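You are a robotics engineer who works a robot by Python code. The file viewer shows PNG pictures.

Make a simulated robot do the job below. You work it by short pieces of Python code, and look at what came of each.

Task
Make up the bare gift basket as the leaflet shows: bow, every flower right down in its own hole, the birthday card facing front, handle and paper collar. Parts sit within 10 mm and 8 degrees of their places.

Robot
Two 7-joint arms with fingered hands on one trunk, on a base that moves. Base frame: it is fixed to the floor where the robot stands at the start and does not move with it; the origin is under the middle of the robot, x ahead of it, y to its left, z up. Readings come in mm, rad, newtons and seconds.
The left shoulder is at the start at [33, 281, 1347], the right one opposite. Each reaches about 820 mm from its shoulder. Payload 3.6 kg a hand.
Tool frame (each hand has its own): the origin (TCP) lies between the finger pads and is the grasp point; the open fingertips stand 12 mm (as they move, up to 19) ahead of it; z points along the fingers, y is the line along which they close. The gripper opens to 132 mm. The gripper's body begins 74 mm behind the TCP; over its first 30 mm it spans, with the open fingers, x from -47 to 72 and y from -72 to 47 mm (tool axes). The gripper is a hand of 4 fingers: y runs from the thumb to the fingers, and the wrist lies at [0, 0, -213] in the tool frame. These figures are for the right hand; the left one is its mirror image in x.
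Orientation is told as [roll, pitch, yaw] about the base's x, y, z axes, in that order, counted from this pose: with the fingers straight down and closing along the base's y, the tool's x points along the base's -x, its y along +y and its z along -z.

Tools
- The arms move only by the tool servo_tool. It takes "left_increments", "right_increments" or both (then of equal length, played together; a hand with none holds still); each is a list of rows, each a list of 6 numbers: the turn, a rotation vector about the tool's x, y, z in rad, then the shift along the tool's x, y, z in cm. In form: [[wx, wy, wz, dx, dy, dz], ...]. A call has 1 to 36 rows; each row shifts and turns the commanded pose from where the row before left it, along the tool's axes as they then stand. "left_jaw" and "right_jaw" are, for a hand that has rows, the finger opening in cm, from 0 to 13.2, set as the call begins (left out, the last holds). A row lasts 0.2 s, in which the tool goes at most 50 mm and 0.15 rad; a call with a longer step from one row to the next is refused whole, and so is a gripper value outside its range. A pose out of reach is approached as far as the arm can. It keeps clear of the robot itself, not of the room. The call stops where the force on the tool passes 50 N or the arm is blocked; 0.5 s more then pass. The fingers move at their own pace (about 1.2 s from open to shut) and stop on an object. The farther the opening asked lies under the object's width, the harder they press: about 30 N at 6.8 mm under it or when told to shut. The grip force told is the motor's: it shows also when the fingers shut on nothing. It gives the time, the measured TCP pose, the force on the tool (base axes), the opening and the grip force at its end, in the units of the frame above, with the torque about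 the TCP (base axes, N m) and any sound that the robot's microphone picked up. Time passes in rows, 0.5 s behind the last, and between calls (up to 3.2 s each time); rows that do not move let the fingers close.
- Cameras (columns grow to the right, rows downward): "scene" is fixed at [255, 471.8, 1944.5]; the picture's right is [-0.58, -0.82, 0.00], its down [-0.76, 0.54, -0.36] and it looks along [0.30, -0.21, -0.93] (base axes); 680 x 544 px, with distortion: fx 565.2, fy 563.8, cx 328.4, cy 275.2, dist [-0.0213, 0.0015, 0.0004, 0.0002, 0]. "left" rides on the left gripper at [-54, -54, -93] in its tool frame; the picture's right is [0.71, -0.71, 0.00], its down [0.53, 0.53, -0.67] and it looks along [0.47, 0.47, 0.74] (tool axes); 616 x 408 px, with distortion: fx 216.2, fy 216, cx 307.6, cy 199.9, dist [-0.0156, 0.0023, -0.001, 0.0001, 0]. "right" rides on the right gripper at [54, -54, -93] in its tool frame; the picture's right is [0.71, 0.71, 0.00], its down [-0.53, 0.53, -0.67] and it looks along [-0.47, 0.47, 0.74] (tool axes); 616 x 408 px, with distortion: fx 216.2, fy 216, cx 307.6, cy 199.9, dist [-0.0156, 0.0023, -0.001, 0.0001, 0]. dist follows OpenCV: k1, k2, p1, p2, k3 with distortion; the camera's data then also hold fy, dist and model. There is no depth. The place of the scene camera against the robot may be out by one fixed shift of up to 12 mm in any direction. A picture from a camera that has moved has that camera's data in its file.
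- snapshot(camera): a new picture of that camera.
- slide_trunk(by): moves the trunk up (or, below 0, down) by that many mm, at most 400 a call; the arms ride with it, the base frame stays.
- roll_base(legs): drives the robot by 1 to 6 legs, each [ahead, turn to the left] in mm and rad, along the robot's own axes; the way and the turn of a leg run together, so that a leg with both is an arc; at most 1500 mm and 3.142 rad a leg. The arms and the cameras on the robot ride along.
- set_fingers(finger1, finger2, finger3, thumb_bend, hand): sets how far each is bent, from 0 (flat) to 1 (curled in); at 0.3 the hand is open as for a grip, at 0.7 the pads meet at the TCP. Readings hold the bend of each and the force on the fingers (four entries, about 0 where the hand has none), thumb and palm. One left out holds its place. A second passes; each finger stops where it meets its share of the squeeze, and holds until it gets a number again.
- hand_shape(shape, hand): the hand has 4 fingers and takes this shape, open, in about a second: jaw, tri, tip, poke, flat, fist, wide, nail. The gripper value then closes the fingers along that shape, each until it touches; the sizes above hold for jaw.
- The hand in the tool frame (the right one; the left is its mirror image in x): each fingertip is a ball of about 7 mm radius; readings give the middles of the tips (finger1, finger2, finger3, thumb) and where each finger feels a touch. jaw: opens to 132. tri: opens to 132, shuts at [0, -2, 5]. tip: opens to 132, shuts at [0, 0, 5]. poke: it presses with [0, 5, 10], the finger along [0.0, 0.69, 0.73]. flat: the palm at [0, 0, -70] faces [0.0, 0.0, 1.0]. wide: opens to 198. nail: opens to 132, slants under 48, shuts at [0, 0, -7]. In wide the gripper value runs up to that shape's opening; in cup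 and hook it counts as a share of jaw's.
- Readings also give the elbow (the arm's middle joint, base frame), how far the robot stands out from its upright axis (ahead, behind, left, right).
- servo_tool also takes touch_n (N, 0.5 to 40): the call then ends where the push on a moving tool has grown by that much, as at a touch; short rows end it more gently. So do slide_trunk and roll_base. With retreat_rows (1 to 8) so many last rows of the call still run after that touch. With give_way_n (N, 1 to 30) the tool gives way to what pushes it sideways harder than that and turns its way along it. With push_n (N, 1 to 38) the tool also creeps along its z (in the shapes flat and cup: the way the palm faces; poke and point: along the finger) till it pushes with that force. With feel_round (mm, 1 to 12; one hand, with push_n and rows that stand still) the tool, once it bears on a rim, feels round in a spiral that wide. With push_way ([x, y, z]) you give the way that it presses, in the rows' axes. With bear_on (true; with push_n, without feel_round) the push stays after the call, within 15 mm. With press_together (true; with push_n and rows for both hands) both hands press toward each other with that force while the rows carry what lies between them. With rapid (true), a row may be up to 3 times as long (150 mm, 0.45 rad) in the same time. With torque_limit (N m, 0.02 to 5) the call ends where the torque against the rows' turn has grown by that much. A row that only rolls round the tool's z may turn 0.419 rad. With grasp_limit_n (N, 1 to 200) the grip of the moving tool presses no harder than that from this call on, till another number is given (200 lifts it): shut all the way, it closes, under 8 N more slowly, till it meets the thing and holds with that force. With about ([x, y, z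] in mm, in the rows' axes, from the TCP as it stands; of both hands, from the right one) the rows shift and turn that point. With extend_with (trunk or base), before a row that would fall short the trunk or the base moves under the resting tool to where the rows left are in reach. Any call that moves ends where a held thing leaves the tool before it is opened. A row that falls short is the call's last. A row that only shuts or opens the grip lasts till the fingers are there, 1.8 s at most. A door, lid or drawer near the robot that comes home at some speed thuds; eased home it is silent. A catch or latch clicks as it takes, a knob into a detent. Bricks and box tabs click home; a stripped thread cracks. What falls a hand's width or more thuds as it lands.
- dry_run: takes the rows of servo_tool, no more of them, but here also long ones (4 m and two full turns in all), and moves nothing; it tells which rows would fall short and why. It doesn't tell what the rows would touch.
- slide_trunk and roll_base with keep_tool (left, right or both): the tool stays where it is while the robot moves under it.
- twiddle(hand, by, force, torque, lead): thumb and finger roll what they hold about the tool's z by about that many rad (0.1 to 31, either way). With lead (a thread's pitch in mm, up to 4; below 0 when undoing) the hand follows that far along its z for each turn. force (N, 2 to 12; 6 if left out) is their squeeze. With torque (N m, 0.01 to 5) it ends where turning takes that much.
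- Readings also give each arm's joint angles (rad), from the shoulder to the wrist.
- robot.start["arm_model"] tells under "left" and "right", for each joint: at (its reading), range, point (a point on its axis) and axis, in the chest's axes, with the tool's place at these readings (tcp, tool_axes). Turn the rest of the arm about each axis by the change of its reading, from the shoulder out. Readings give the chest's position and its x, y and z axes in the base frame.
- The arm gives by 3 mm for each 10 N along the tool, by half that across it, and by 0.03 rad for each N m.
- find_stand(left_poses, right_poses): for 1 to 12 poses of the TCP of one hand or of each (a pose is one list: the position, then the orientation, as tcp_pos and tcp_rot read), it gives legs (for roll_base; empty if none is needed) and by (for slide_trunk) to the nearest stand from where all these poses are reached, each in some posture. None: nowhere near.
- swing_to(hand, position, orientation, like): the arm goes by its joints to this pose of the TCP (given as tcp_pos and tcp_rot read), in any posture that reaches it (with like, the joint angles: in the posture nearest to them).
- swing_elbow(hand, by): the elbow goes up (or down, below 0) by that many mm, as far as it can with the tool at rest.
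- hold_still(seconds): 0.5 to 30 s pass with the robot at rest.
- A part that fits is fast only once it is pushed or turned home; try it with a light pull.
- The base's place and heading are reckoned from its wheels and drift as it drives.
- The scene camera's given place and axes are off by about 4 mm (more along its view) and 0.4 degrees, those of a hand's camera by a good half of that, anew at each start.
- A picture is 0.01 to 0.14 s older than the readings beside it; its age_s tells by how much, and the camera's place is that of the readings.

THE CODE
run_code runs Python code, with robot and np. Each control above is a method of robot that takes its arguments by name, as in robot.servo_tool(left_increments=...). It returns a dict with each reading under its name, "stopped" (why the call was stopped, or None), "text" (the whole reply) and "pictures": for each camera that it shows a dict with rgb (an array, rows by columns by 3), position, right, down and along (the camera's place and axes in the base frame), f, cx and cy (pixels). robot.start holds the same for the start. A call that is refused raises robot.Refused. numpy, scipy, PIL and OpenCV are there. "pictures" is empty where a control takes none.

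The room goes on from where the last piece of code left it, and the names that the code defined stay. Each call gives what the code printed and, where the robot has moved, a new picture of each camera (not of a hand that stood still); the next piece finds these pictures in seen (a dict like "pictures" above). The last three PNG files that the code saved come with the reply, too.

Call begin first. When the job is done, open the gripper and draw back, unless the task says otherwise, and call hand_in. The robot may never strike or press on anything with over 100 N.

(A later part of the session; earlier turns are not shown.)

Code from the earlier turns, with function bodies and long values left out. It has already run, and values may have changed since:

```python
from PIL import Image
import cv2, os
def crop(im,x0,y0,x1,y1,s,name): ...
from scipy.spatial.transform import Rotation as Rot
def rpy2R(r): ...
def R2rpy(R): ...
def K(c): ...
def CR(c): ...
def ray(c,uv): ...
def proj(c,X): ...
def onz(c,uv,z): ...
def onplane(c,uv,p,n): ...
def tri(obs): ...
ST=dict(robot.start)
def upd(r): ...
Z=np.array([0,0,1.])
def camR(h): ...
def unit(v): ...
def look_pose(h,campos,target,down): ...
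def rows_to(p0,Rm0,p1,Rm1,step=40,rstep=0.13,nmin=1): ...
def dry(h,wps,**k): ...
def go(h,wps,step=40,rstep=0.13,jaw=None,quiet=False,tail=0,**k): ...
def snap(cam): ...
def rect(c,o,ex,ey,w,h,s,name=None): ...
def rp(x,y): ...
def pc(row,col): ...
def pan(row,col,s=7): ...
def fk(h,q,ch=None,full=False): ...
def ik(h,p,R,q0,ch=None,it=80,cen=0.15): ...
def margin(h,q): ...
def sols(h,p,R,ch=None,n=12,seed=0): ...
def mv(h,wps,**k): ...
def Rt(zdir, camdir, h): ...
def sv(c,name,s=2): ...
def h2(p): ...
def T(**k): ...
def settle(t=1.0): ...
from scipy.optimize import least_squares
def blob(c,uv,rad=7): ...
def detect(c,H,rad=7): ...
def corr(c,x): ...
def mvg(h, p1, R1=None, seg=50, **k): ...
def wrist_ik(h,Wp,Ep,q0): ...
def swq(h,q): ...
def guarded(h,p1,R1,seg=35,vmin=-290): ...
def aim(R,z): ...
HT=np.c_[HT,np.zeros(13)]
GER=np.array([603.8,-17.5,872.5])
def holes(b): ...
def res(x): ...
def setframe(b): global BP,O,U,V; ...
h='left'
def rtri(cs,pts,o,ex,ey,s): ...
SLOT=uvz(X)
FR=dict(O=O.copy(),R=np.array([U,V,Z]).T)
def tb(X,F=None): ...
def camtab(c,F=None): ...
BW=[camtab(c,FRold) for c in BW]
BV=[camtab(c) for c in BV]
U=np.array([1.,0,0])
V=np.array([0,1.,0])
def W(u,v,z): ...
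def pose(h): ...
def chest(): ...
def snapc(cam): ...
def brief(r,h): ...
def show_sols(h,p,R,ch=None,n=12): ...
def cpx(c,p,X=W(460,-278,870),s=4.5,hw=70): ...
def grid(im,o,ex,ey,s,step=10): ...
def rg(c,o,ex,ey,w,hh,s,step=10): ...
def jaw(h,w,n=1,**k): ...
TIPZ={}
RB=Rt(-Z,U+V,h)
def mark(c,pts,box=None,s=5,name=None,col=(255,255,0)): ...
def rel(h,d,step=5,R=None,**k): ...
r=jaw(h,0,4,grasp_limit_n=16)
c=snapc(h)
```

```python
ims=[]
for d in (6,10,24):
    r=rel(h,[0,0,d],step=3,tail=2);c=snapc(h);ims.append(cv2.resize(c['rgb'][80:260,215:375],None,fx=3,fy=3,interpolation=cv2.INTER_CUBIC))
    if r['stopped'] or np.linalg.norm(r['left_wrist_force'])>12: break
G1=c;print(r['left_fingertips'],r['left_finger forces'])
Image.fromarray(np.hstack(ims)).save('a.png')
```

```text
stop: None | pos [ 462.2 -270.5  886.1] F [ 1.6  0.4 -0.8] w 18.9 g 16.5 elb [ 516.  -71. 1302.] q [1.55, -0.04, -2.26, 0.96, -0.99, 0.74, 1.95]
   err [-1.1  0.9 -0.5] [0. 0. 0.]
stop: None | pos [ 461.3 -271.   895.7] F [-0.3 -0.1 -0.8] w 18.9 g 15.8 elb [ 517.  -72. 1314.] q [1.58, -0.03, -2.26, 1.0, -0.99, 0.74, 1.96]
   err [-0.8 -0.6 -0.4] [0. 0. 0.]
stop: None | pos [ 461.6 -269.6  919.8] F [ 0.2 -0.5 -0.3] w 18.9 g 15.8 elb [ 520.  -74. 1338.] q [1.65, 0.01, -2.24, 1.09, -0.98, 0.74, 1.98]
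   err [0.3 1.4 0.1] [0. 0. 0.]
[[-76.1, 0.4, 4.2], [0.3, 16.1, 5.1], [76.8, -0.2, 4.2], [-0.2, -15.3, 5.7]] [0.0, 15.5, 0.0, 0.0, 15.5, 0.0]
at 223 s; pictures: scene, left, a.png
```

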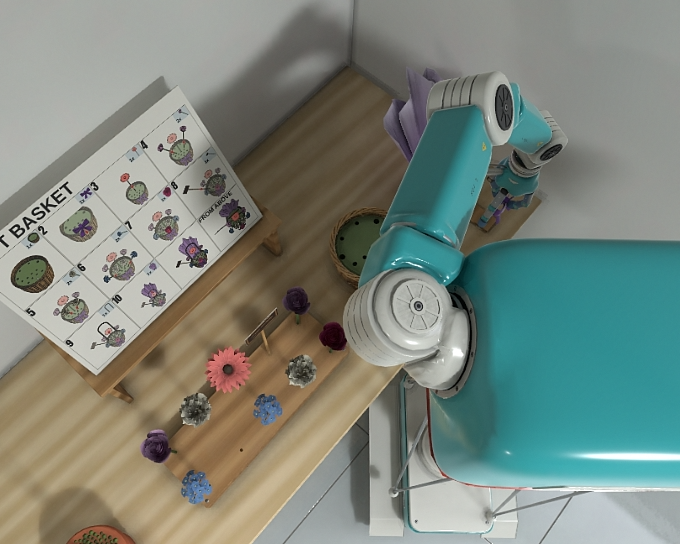

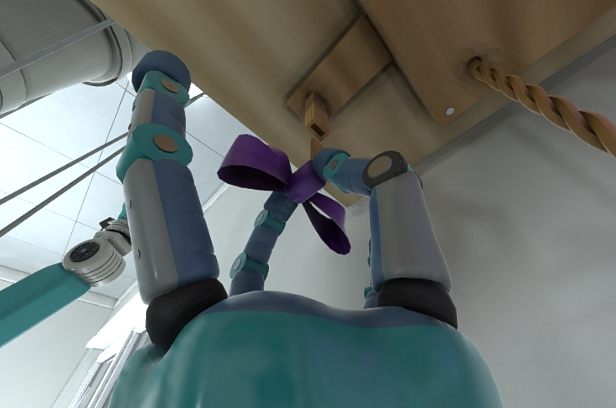

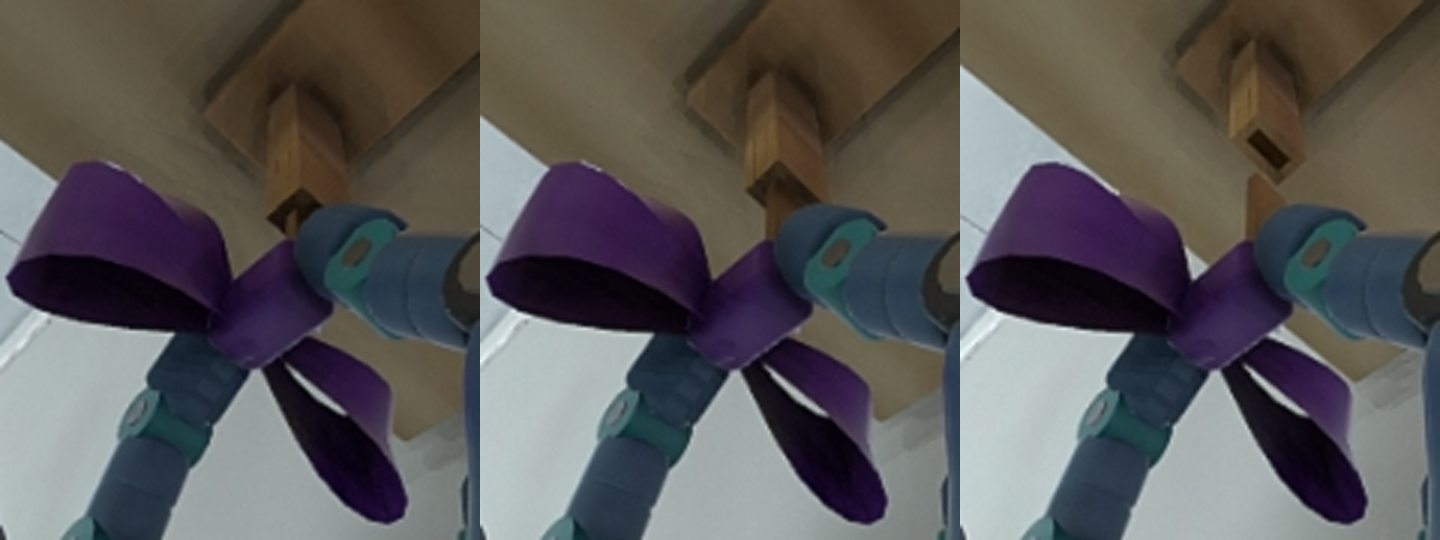

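```python
def tool(c,X): return (np.array(X)-c['tp'])@c['tR']
sl=onz(G1,(215+(1268.5-960+.5)/3-.5,80+(151+.5)/3-.5),865);print('post slot',sl,tool(G1,sl))
tabxy=tool(G1,sl)[:2]
tipc=onplane(G1,(215+(1254-960+.5)/3-.5,80+176.5/3-.5),sl+U*1.3,U);print('tab corner',tipc,tool(G1,tipc))
r=mv(h,[(W(455,-250,965),RB),(W(480,-100,975),RB)],step=25)
tgt=SLOT-RB@np.r_[tabxy,0];print(tgt)
r=mv(h,[(W(tgt[0],tgt[1],960),RB),(W(tgt[0],tgt[1],SLOT[2]+54.8),RB)],step=20,tail=1);settle()
c=snapc(h);G2=c
def slotpts(S): return [S+W(a*2.2,b*5.7,0) for a in(-1,1) for b in(-1,1)]
a=mark(G1,slotpts(sl),box=(270,80,370,190),s=7);b=mark(c,slotpts(SLOT)+[c['tp']+c['tR']@np.r_[tabxy,c['tp'][2]-SLOT[2]]],box=(270,80,370,190),s=7)
Image.fromarray(np.hstack([a,b])).save('a.png')
```

```text
post slot [ 475.5 -269.   865. ] [ -0.6 -13.9  54.8]
tab corner [ 476.8 -262.2  890. ] [ -7.5 -15.2  29.8]
stop: None | pos [ 480.1 -101.   974.3] F [-0.8  0.6 -0.3] w 19.3 g 15.7 elb [ 674.  115. 1217.] q [0.96, 0.64, -1.31, 2.02, -2.08, 1.53, 2.4]
   err [ 0.1 -1.  -0.7] [ 0.  -0.2  0.3]
[502.3 -18.6 884.4]
stop: None | pos [503.7 -17.8 940.2] F [-0.   0.5  0.4] w 19.3 g 16.0 elb [ 692.  197. 1207.] q [0.8, 0.85, -1.37, 2.2, -2.22, 1.45, 2.37]
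   err [1.4 0.8 1.1] [-0.  -0.1 -0.3]
at 229 s; pictures: scene, left, a.png
```

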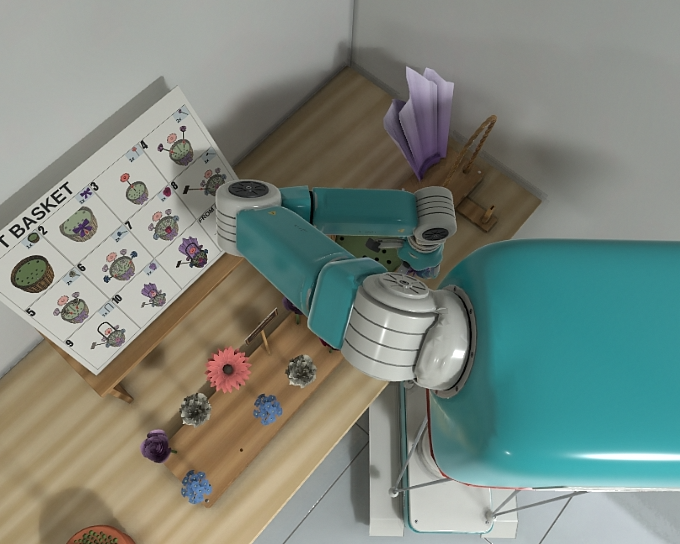

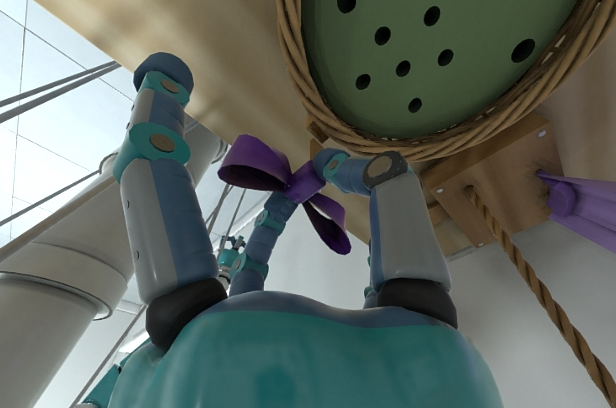

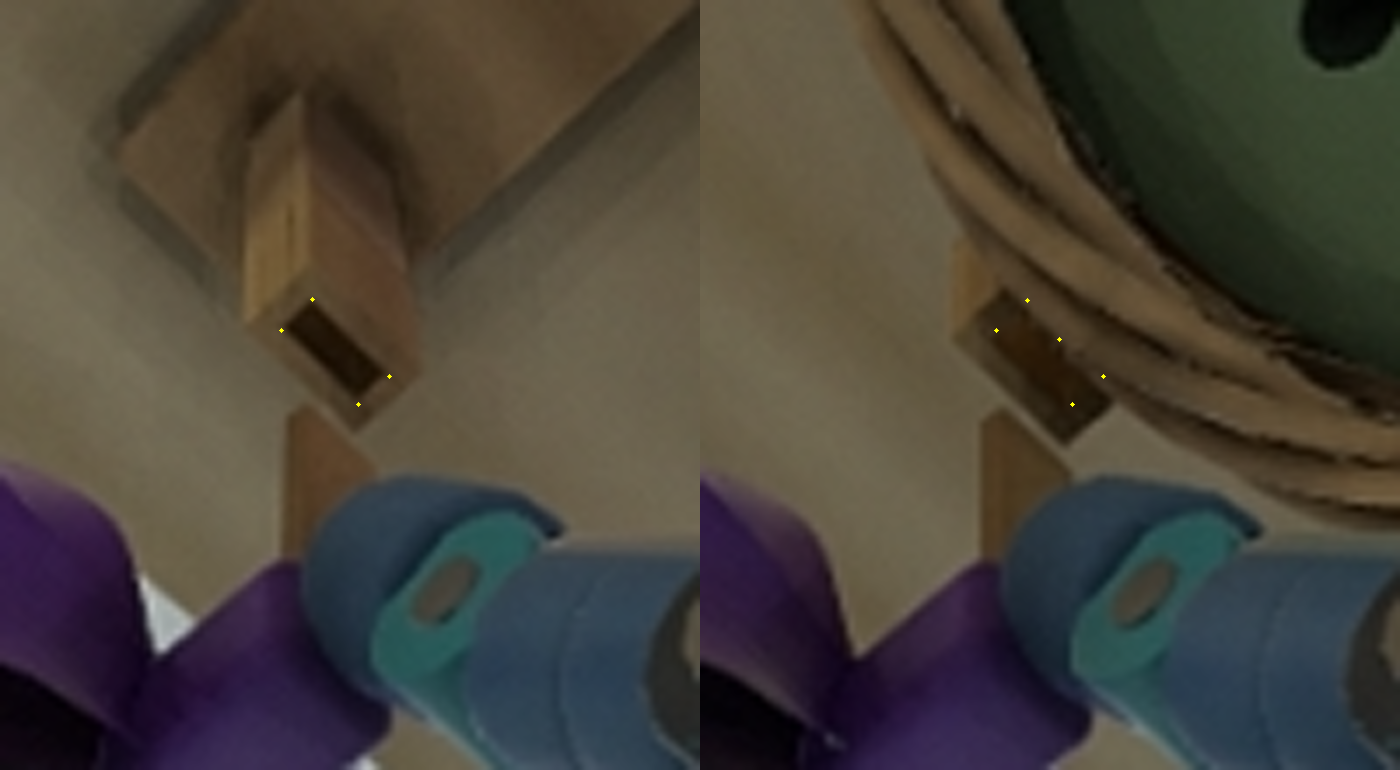

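```python
r=rel(h,[0.7,0,924-pose(h)[0][2]],step=3,touch_n=3);settle()
c=snapc(h);G3=c
b=mark(c,slotpts(SLOT),box=(280,100,360,180),s=12,name='a.png')
```

```text
stop: stopped in row 6 (left hand): the force on the tool changed by as much as was asked; the commanded pose now lies on the row's line, as far along as the tool got | pos [503.1 -18.5 926. ] F [-0.3  1.1  2.3] w 19.8 g 16.1 elb [ 689.  194. 1202.] q [0.79, 0.83, -1.4, 2.15, -2.25, 1.41, 2.36]
   err [-1.5 -0.5  2. ] [0. 0. 0.]
at 232 s; pictures: scene, left, a.png
```

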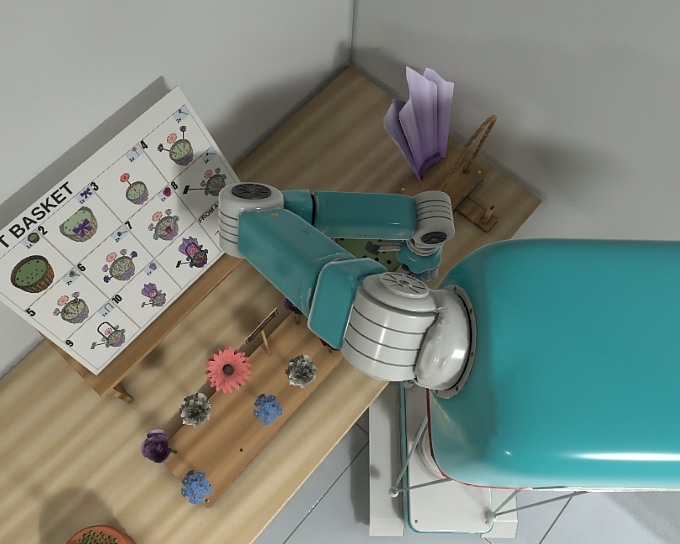

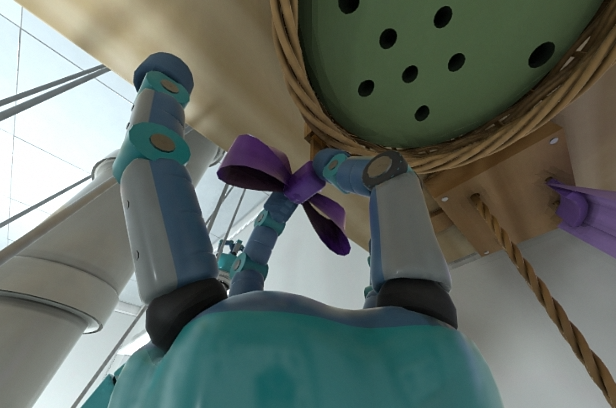

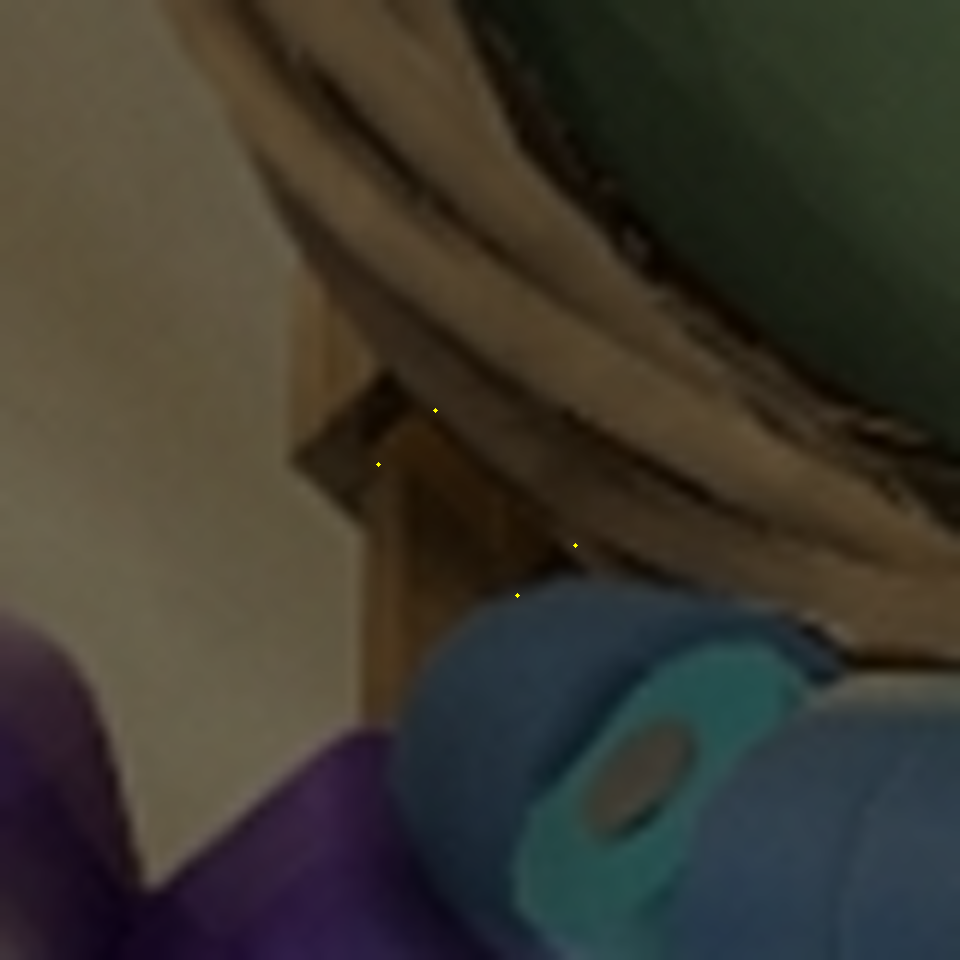

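```python
def enh(c,box,s=10,g=2.0):
    x0,y0,x1,y1=box;im=cv2.resize(c['rgb'][y0:y1,x0:x1],None,fx=s,fy=s,interpolation=cv2.INTER_CUBIC).astype(float)
    return np.clip(255*(im/255)**(1/g)*1.15-20,0,255).astype(np.uint8)
r=rel(h,[0,0,3]);r=rel(h,[1.5,2.3,0]);settle(0.5);c1=snapc(h)
r=rel(h,[0,0,-9],step=1.5,touch_n=3);settle(0.5);c2=snapc(h)
Image.fromarray(np.hstack([enh(c,(295,120,340,170)) for c in (G3,c1,c2)])).save('a.png')
```

```text
stop: None | pos [503.6 -19.3 927.7] F [ 0.2 -0.9  0. ] w 19.8 g 16.1 elb [ 691.  194. 1203.] q [0.79, 0.84, -1.39, 2.16, -2.24, 1.42, 2.36]
   err [ 0.4 -0.4  0.2] [0. 0. 0.]
stop: None | pos [504.9 -16.8 928.9] F [0.3 0.6 0. ] w 19.8 g 15.8 elb [ 692.  198. 1207.] q [0.78, 0.85, -1.39, 2.17, -2.25, 1.41, 2.36]
   err [-0.2  0.2  1.2] [0. 0. 0.]
stop: stopped in row 6 (left hand): the force on the tool changed by as much as was asked; the commanded pose now lies on the row's line, as far along as the tool got | pos [505.6 -17.6 921.3] F [ 0.8 -0.4  0.9] w 19.8 g 16.3 elb [ 690.  198. 1201.] q [0.78, 0.84, -1.4, 2.15, -2.26, 1.4, 2.35]
   err [ 0.9 -0.9  1.4] [-0.1  0.  -0. ]
at 236 s; pictures: scene, left, a.png
```

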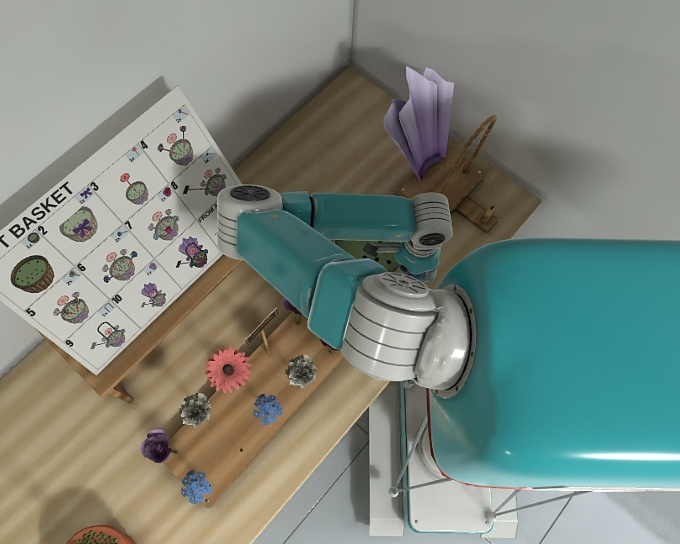

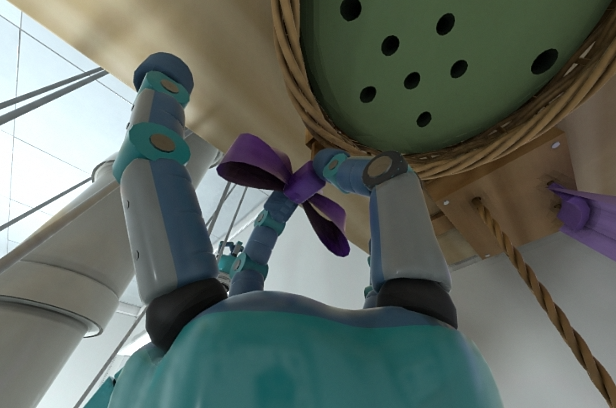

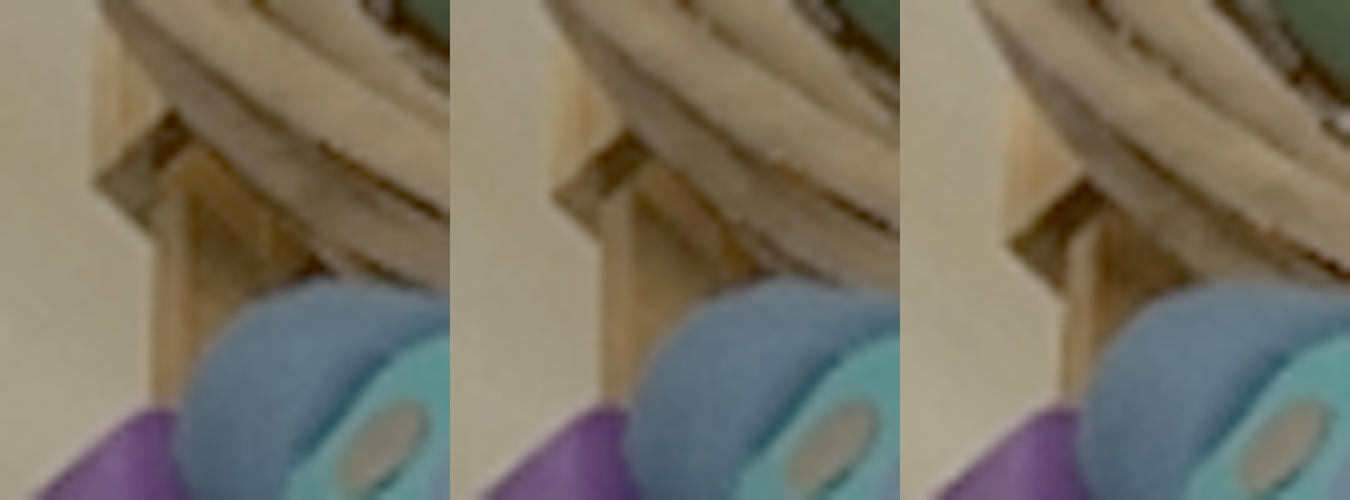

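```python
r=rel(h,[0,0,-7],step=1.5,touch_n=6);settle(0.5);c1=snapc(h);print(ST['left_wrist_force'])
Image.fromarray(enh(c1,(270,110,360,200),9)).save('a.png')
```

```text
stop: None | pos [505.2 -16.5 915.6] F [1.1 0.9 1.5] w 19.8 g 15.8 elb [ 683.  202. 1199.] q [0.77, 0.83, -1.4, 2.13, -2.27, 1.4, 2.35]
   err [-0.4  1.   1.3] [0. 0. 0.]
[1.2, 0.7, 1.1]
at 238 s; pictures: scene, left, a.png
```

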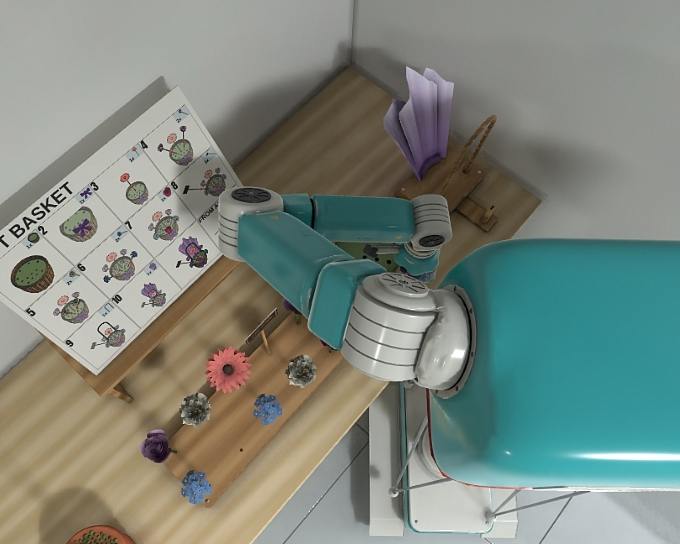

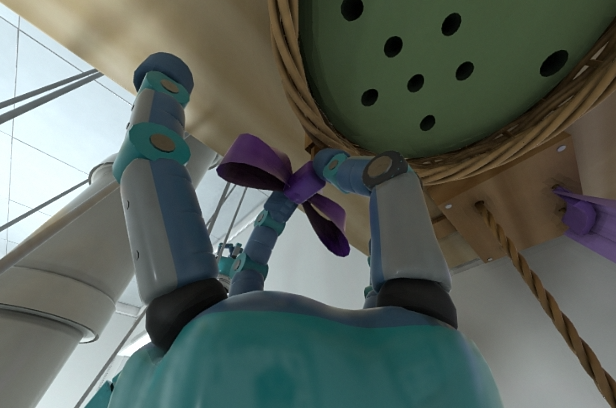

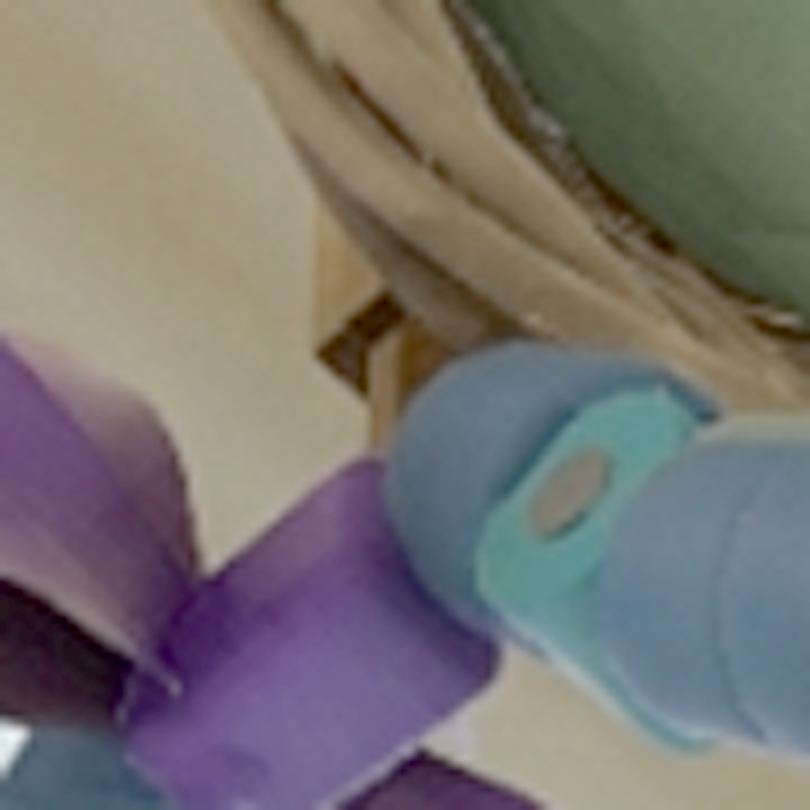

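```python
r=rel(h,[0.4,0,-19],step=1.5,touch_n=8);settle(0.5);c1=snapc(h);print(ST['left_wrist_force'],ST['left_finger forces'],ST['left_fingertips'])
print([l for l in r['text'].split('\n') if 'touch' in l])
Image.fromarray(enh(c1,(270,110,360,200),9)).save('a.png')
```

```text
stop: stopped in row 10 (left hand): the force on the tool changed by as much as was asked; the commanded pose now lies on the row's line, as far along as the tool got | pos [505.2 -16.1 907.8] F [ 0.3 -0.5  2.8] w 20.7 g 16.1 elb [ 682.  202. 1194.] q [0.75, 0.82, -1.41, 2.11, -2.3, 1.39, 2.34]
   err [-0.5  0.3 11.2] [-0.2 -0.4  0. ]
[2.3, -0.2, 3.0] [0.0, 15.3, 0.1, 0.1, 20.6, 0.0] [[-75.7, -0.7, 4.1], [0.3, 16.2, 3.9], [76.8, -0.2, 4.2], [0.1, -12.9, 4.0]]
['left_touch: [-, [-0.1, 13.2, 4.2], -, [-0.3, -10.9, 5.0]]']
at 241 s; pictures: scene, left, a.png
```

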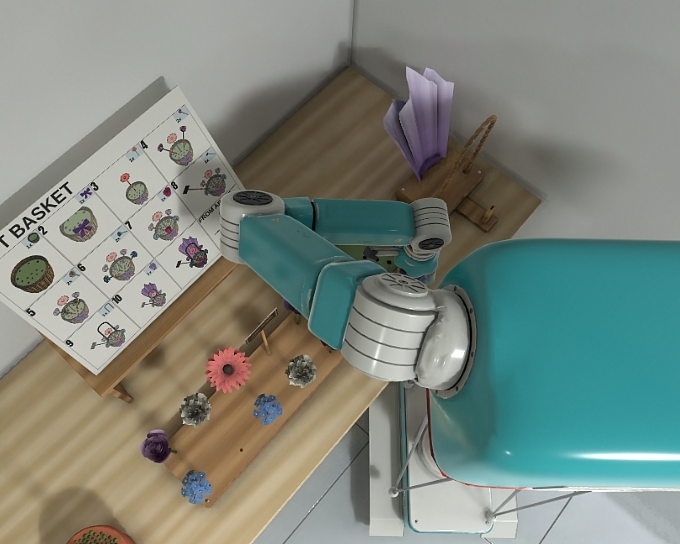

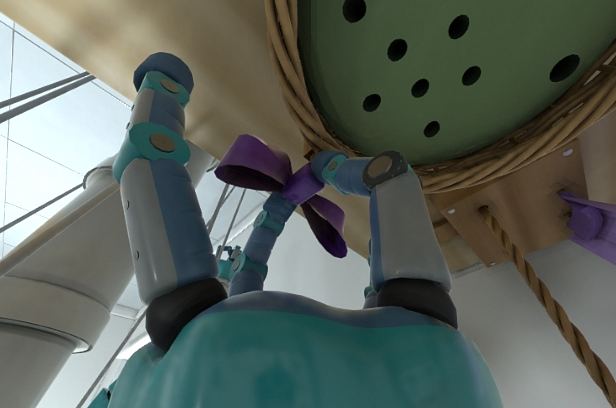

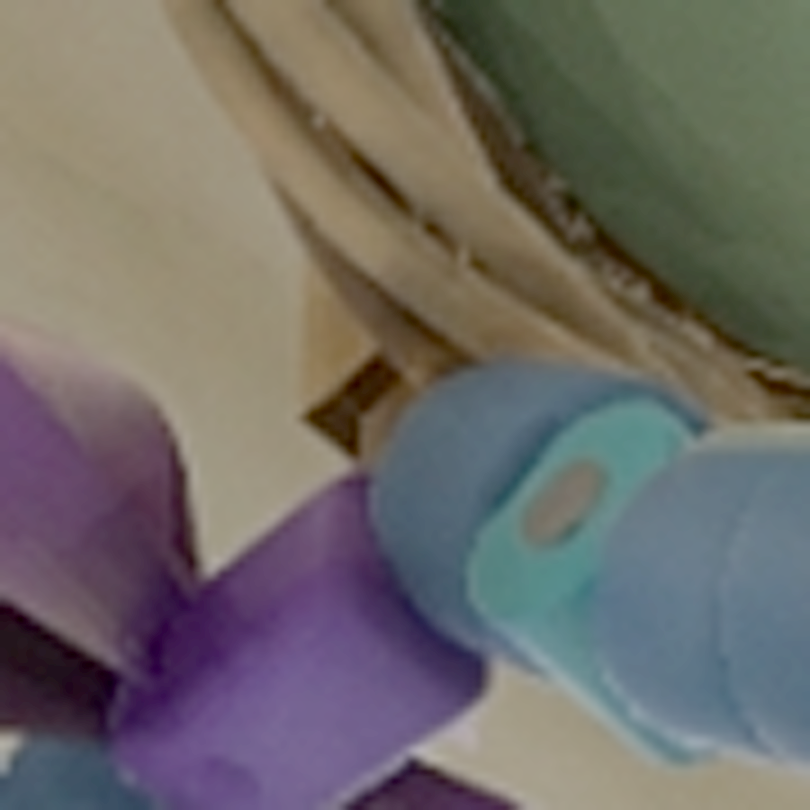

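```python
r=rel(h,[0,0,1.5]);r=jaw(h,3.4,3);brief(r,h)
r=rel(h,[0,0,22],step=8);settle(0.5);c1=snapc(h)
r=mv(h,[(W(505,-5,945),Rt(-Z,U*.1+V,h))]) if False else None
Image.fromarray(enh(c1,(220,80,400,230),6,1.5)).save('a.png')
```

```text
stop: None | pos [505.1 -15.9 908.2] F [0.4 0.1 0.2] w 20.6 g 15.9 elb [ 683.  201. 1193.] q [0.75, 0.82, -1.41, 2.12, -2.29, 1.39, 2.34]
   err [ 0.1 -0.  -1.1] [ 0.1  0.2 -0. ]
stop: None | pos [504.6 -16.2 907.7] F [-0.3 -0.2  0.2] w 35.1 g 0.2 elb [ 683.  201. 1193.] q [0.75, 0.83, -1.41, 2.12, -2.29, 1.39, 2.34]
stop: None | pos [504.  -16.8 929.5] F [0.4 0.7 0.1] w 35.0 g 0.1 elb [ 689.  203. 1203.] q [0.78, 0.84, -1.38, 2.17, -2.25, 1.43, 2.36]
   err [-0.5 -0.6 -0.2] [0. 0. 0.]
at 246 s; pictures: scene, left, a.png
```

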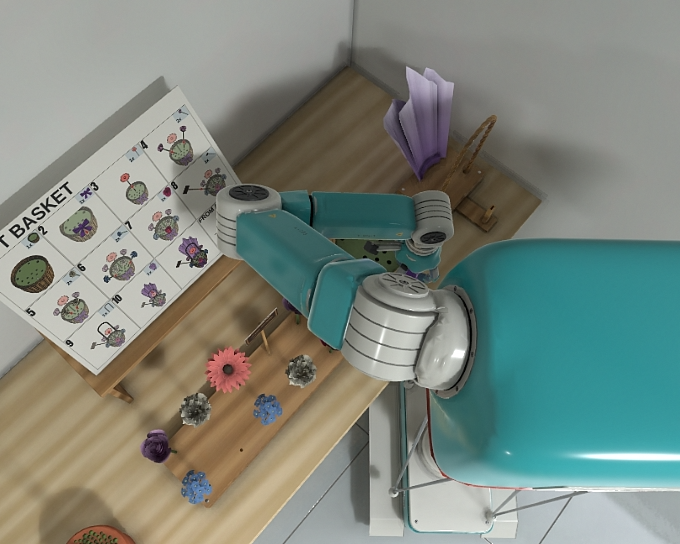

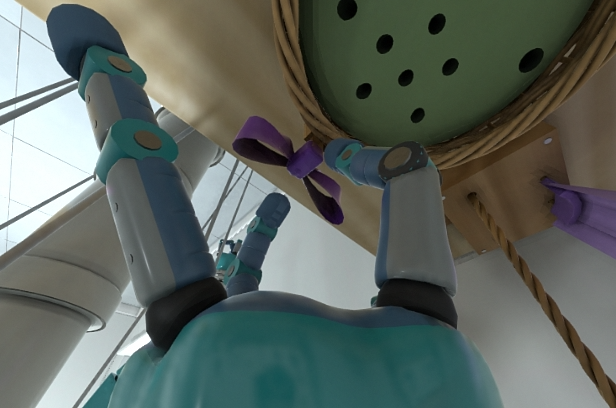

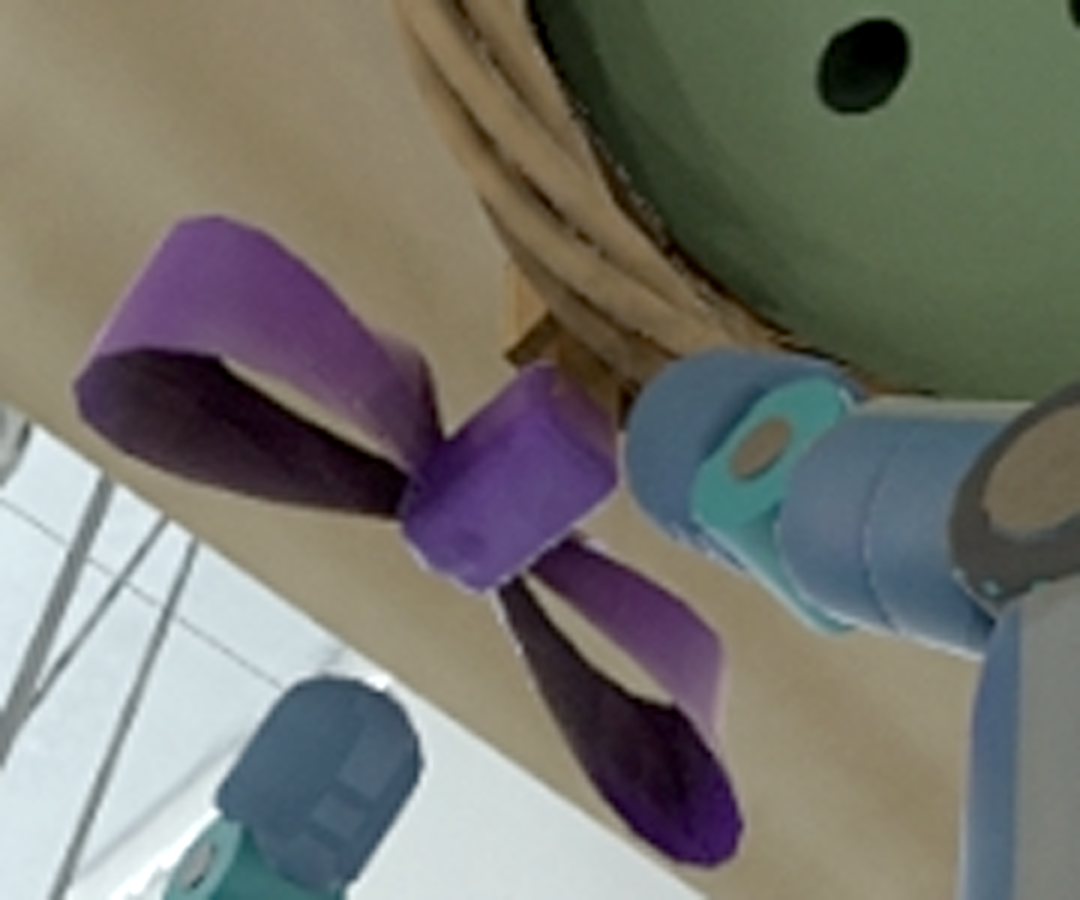

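```python
r=jaw(h,0.3,3)
r=go(h,[(W(508,-17.5,926),RB)],step=5)
r=rel(h,[0,0,-20],step=1.5,touch_n=7);print([l for l in r['text'].split('\n') if 'touch' in l],r['left_fingertips'])
r=rel(h,[0,0,30],step=10);r=jaw(h,8,2)
r=mv(h,[(W(510,-17,950),Rt(-Z,U,h))]);r=mv(h,[(W(505,-30,940),Rt(-Z,-V,h))]);settle(0.5);c1=snapc(h)
r=mv(h,[(W(490,-17,940),Rt(-Z,-U,h))]);settle(0.5);c2=snapc(h)
Image.fromarray(np.hstack([enh(c1,(220,40,400,230),4,1.5),enh(c2,(220,40,400,230),4,1.5)])).save('a.png')
```

```text
stop: None | pos [509.  -16.8 926.2] F [ 0.1  1.  -0.7] w 3.0 g 0.1 elb [ 687.  201. 1202.] q [0.77, 0.85, -1.38, 2.15, -2.24, 1.42, 2.34]
   err [1.  0.7 0.2] [0.2 0.2 0.3]
stop: stopped in row 10 (left hand): the force on the tool changed by as much as was asked; the commanded pose now lies on the row's line, as far along as the tool got | pos [507.9 -17.1 916.8] F [-0.1 -0.8  2.2] w 3.0 g 0.1 elb [ 686.  199. 1201.] q [0.76, 0.84, -1.38, 2.13, -2.26, 1.4, 2.33]
   err [-1.2 -0.4 10.6] [-0.1  0.1 -0.2]
['left_touch: [-, [1.3, 7.0, 12.9], -, [-0.4, -7.0, 12.1]]'] [[-94.3, 0.1, -8.1], [-0.1, 8.3, 5.4], [96.4, 0.8, -9.4], [0.1, -8.5, 4.7]]
stop: None | pos [509.7 -16.3 947.3] F [-0.9 -0.4 -0.2] w 1.9 g 0.0 elb [ 692.  200. 1212.] q [0.79, 0.87, -1.34, 2.2, -2.2, 1.46, 2.36]
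   err [1.8 0.9 0.5] [0.  0.  0.2]
stop: None | pos [509.1 -17.4 948.5] F [ 0.5 -0.1  0.3] w 80.2 g 0.1 elb [ 706.  183. 1241.] q [0.92, 0.89, -1.49, 2.2, -2.16, 1.35, 1.63]
   err [-0.9 -0.4 -1.5] [ 0.2  0.2 -0.6]
stop: None | pos [505.5 -30.2 941.5] F [-0.9 -0.3  0.5] w 80.2 g 0.0 elb [ 707.  130. 1289.] q [1.19, 0.83, -1.78, 2.16, -2.12, 1.14, 0.22]
   err [ 0.5 -0.2  1.5] [-0.1 -0.1  0. ]
stop: None | pos [488.9 -17.1 939.5] F [ 0.  -0.4 -0.1] w 80.2 g 0.1 elb [ 686.   68. 1347.] q [1.45, 0.7, -2.11, 2.2, -2.17, 0.9, -1.08]
   err [-1.1 -0.1 -0.5] [-0.3  0.1 -0. ]
at 263 s; pictures: scene, left, a.png
```

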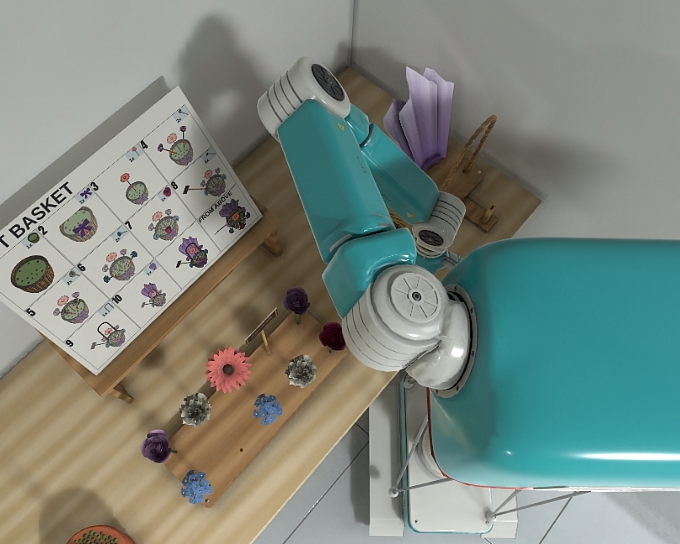

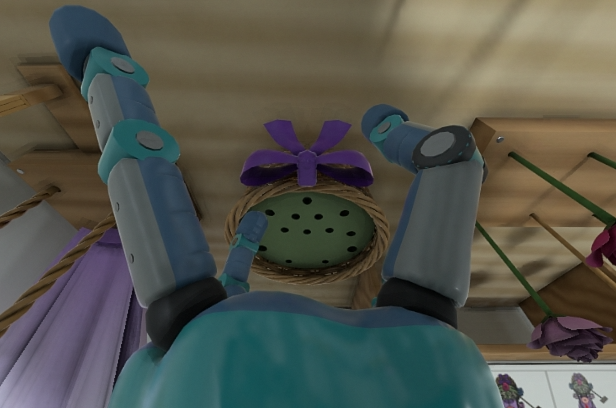

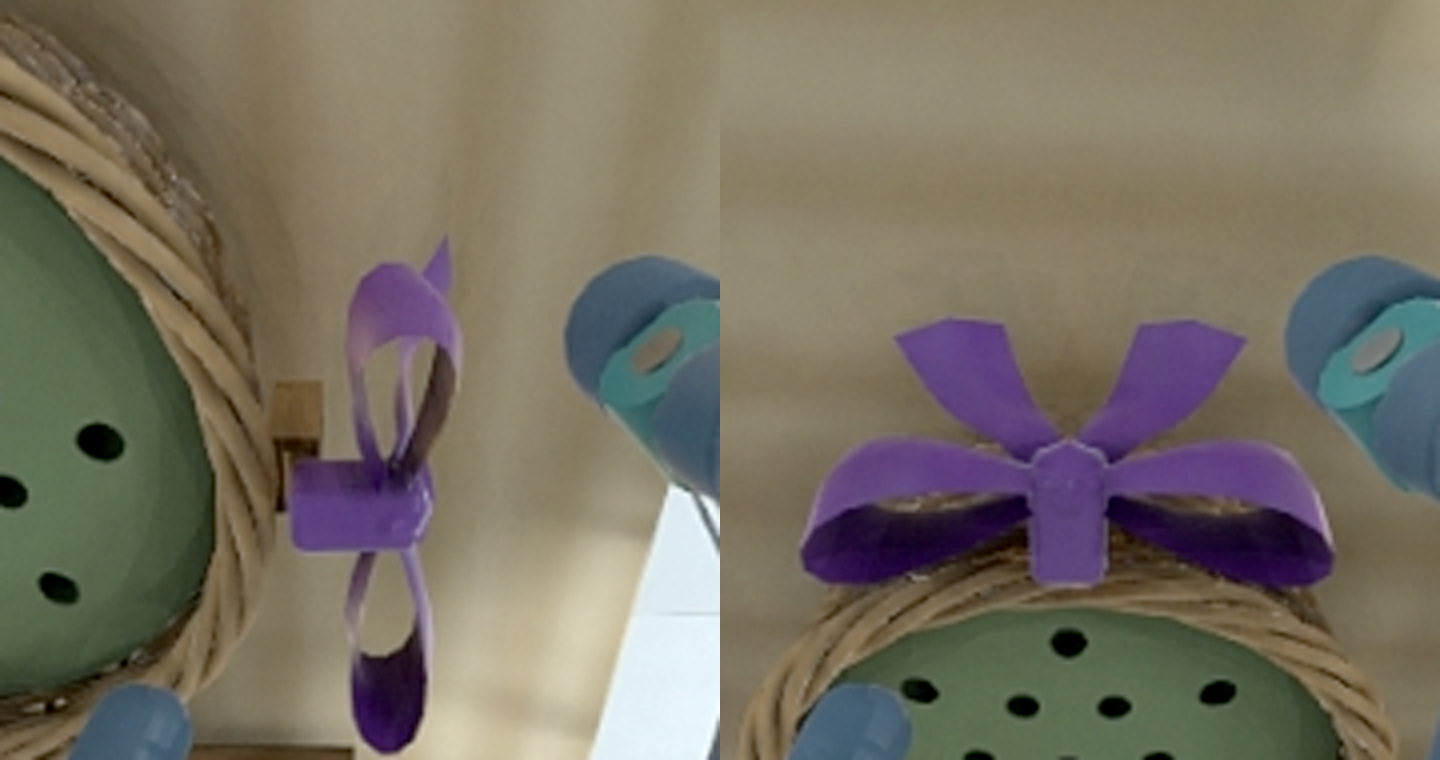

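```python
def px(p,x0,y0,s): return (x0+(p[0]+.5)/s-.5,y0+(p[1]+.5)/s-.5)
print(tri([(c1,px((293,489),220,40,4)),(c2,px((314,583),220,40,4))]),tri([(c1,px((295,548),220,40,4)),(c2,px((384,583),220,40,4))]))
print('socket corner',onplane(c1,px((321,440),220,40,4),W(0,-27,0),V),'block bottom',onplane(c1,px((295,461),220,40,4),W(0,-24.3,0),V))
c=BV[3]
print('post corner',onplane(c,cpx(c,(820,913)),W(0,-279,0),V),'block bottom',onplane(c,cpx(c,(850,943)),W(0,-276.3,0),V),'top',onplane(c,cpx(c,(840,975)),W(0,-276.3,0),V))
BOWC=(c1,c2)
def locate(cs,b=None,rad=7,quiet=False):
    # basket pose in the table frame from the holes seen
    b=np.r_[GER,0] if b is None else b
    ob=[detect(c,holes(b),rad) for c in cs]
    f=lambda x: np.concatenate([(proj(c,holes(x))[j]-o[j])/0.4 for c,o in zip(cs,ob) for j in o]+[[(x[2]-GER[2])/2,(x[3]-b[3])/0.05]])
    s=least_squares(f,b,loss='cauchy',x_scale='jac')
    if not quiet: print('basket off',s.x[:3]-GER,'yaw %.2f'%np.degrees(s.x[3]),[len(o) for o in ob],'med %.2f'%(np.median(np.abs(s.fun))*.4))
    return s.x
_=locate([c1]);_=locate([c2])
```

```text
(array([516.1, -23.5, 900.1]), array([0.7, 0.7])) (array([516.3, -10. , 899.5]), array([0.8, 0.8]))
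socket corner [510.9 -27.  887.3] block bottom [515.7 -24.3 890.4]
post corner [ 479.4 -279.   861.6] block bottom [ 474.5 -276.3  865.4] top [ 474.7 -276.3  879. ]
basket off [ 1.7 -0.3 -1. ] yaw -0.32 [9] med 0.06
basket off [0.3 0.9 0.5] yaw 0.01 [13] med 0.09
at 263 s; pictures: none, as the robot has not moved
```

```python
def reframe(b):
    # shift the table frame so that the basket pose b becomes the nominal one
    global FR
    Rz=Rot.from_euler('z',b[3]).as_matrix()
    FR=dict(O=FR['O']+FR['R']@(b[:3]-Rz@GER),R=FR['R']@Rz)
def base_tab():
    x,y,a=ST['robot x, y, heading'];return tb([x,y,0])[:2],np.degrees(a-np.arctan2(FR['R'][1,0],FR['R'][0,0]))
def coarse(c,rng=45,zr=GER[2]):
    # find the hole pattern in a rectified picture by search
    s=1.0;o=GER+W(130,130,0);im=rect(c,o,-V,-U,260,260,s)[...,1].astype(np.float32)
    resp=cv2.GaussianBlur(im,(0,0),5)-cv2.GaussianBlur(im,(0,0),1.8);resp=np.clip(resp/(cv2.GaussianBlur(im,(0,0),5)+5),-.5,.5)
    best=(-9,None);g=np.arange(-rng,rng+1)
    for a in np.radians(np.arange(-6,6.1,.5)):
        Hh=HT@Rot.from_euler('z',a).as_matrix().T;sc=0
        for p in Hh: sc=sc+resp[np.ix_(np.round(130-p[0]-g).astype(int),np.round(130-p[1]-g).astype(int))]
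        i,j=np.unravel_index(np.argmax(sc),sc.shape)
        if sc[i,j]>best[0]: best=(sc[i,j],np.r_[GER+W(g[i],g[j],0),a])
    return best
r=mv(h,[(W(540,-17,1000),Rt(-Z,-V,h)),(W(590,-17,1130),Rt(-Z,-V,h))])
upd(robot.hand_shape(shape='jaw',hand=h))
r=upd(robot.roll_base(legs=[[0,0.42]]));print(r['stopped'],base_tab())
r=mv(h,[(W(604,-17,1130),Rt(-Z,U,h)),(W(610,-17,1000),Rt(-Z,U,h))]);settle()
c1=snapc(h);sc,b=coarse(c1);print(sc,b)
r=mv(h,[(W(610,-30,975),Rt(-Z,-V,h))]);settle();c2=snapc(h)
locate([c1],b);locate([c2],b);b=locate([c1,c2],b);reframe(b);print(base_tab())
```

```text
stop: None | pos [ 589.9  -17.4 1132.4] F [0.3 0.1 0.5] w 80.2 g 0.0 elb [ 716.  227. 1445.] q [1.64, 1.29, -1.68, 2.32, -1.51, 1.22, -0.19]
   err [-0.1 -0.4  2.4] [-0.1 -0.   0. ]
None (array([179.4,  58.3]), np.float64(-24.106955659452815))
stop: None | pos [610.4 -17.  999.8] F [-0.3 -0.2 -0.4] w 131.8 g 0.1 elb [ 634.  236. 1358.] q [1.52, 0.6, -1.79, 1.66, -1.58, 1.05, 0.99]
   err [ 0.4  0.  -0.2] [ 0.2  0.2 -0.2]
6.5 [603.8  -6.5 872.5  -0. ]
stop: None | pos [609.6 -30.2 972.2] F [ 1.1 -0.5 -0.1] w 131.8 g 0.0 elb [ 628.  222. 1337.] q [1.47, 0.54, -1.79, 1.59, -1.61, 1.03, -0.58]
   err [-0.4 -0.2 -2.8] [-0.3 -0.   0.2]
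basket off [ 0.7 11.1 -1.7] yaw 0.95 [13] med 0.07
basket off [ 1.4  9.7 -0.6] yaw 1.19 [13] med 0.05
basket off [ 0.8 10.9 -2. ] yaw 0.93 [13, 13] med 0.24
(array([179.7,  54.3]), np.float64(-25.03527628458165))
at 278 s; pictures: scene, right, left
```

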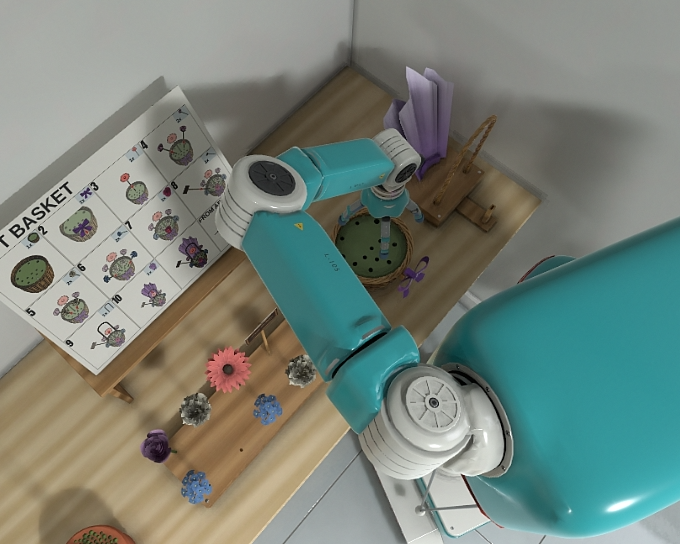

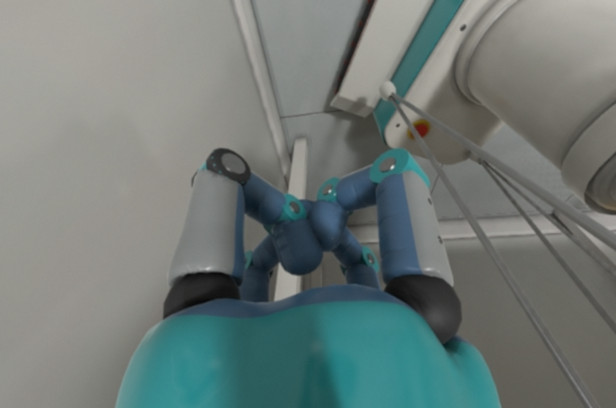

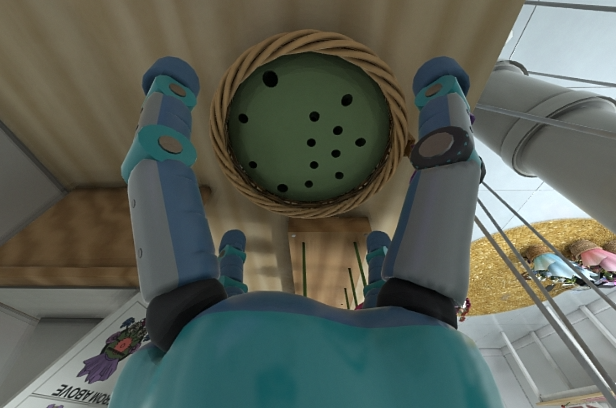

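```python
r=mv(h,[(W(610,-17,1100),Rt(-Z,-V,h)),(W(612,200,1100),Rt(-Z,-V,h))])
GV=[]
for p,cd in [(W(612,362,1075),-V),(W(612,362,1075),U),(W(612,362,1075),V+U*.2)]:
    r=mv(h,[(p,Rt(-Z,cd,h))],tail=1);settle();GV.append(snapc(h))
Image.fromarray(np.hstack([rg(c,W(672,422,995),-V,-U,120,120,4) for c in GV])).save('a.png')
sv(GV[0],'b.png')
```

```text
stop: None | pos [ 612.1  199.8 1101.4] F [ 0.2 -0.4 -1. ] w 131.8 g 0.0 elb [ 581.  462. 1442.] q [1.6, 1.44, -1.83, 2.31, -1.6, 1.12, -0.78]
   err [ 0.1 -0.2  1.4] [ 0.2 -0.1 -0.1]
stop: None | pos [ 609.7  363.4 1074. ] F [-0.5  0.6  0.3] w 131.8 g 0.1 elb [ 462.  563. 1441.] q [1.41, 1.93, -1.91, 2.3, -1.64, 1.01, -1.31]
   err [-2.3  1.4 -1. ] [-0.2  0.2 -0.1]
stop: None | pos [ 613.8  361.9 1077.2] F [ 0.   0.2 -0.4] w 131.6 g 0.1 elb [ 468.  563. 1441.] q [1.33, 1.92, -1.81, 2.3, -1.64, 1.02, 0.27]
   err [ 1.8 -0.1  2.2] [ 0.1 -0.1  0.3]
stop: None | pos [ 611.7  361.6 1074. ] F [0.6 0.6 0.1] w 131.4 g 0.1 elb [ 468.  563. 1441.] q [1.25, 1.92, -1.74, 2.3, -1.64, 1.01, 1.65]
   err [-0.3 -0.4 -1. ] [0.1 0.1 0.1]
at 292 s; pictures: scene, left, a.png, b.png
```

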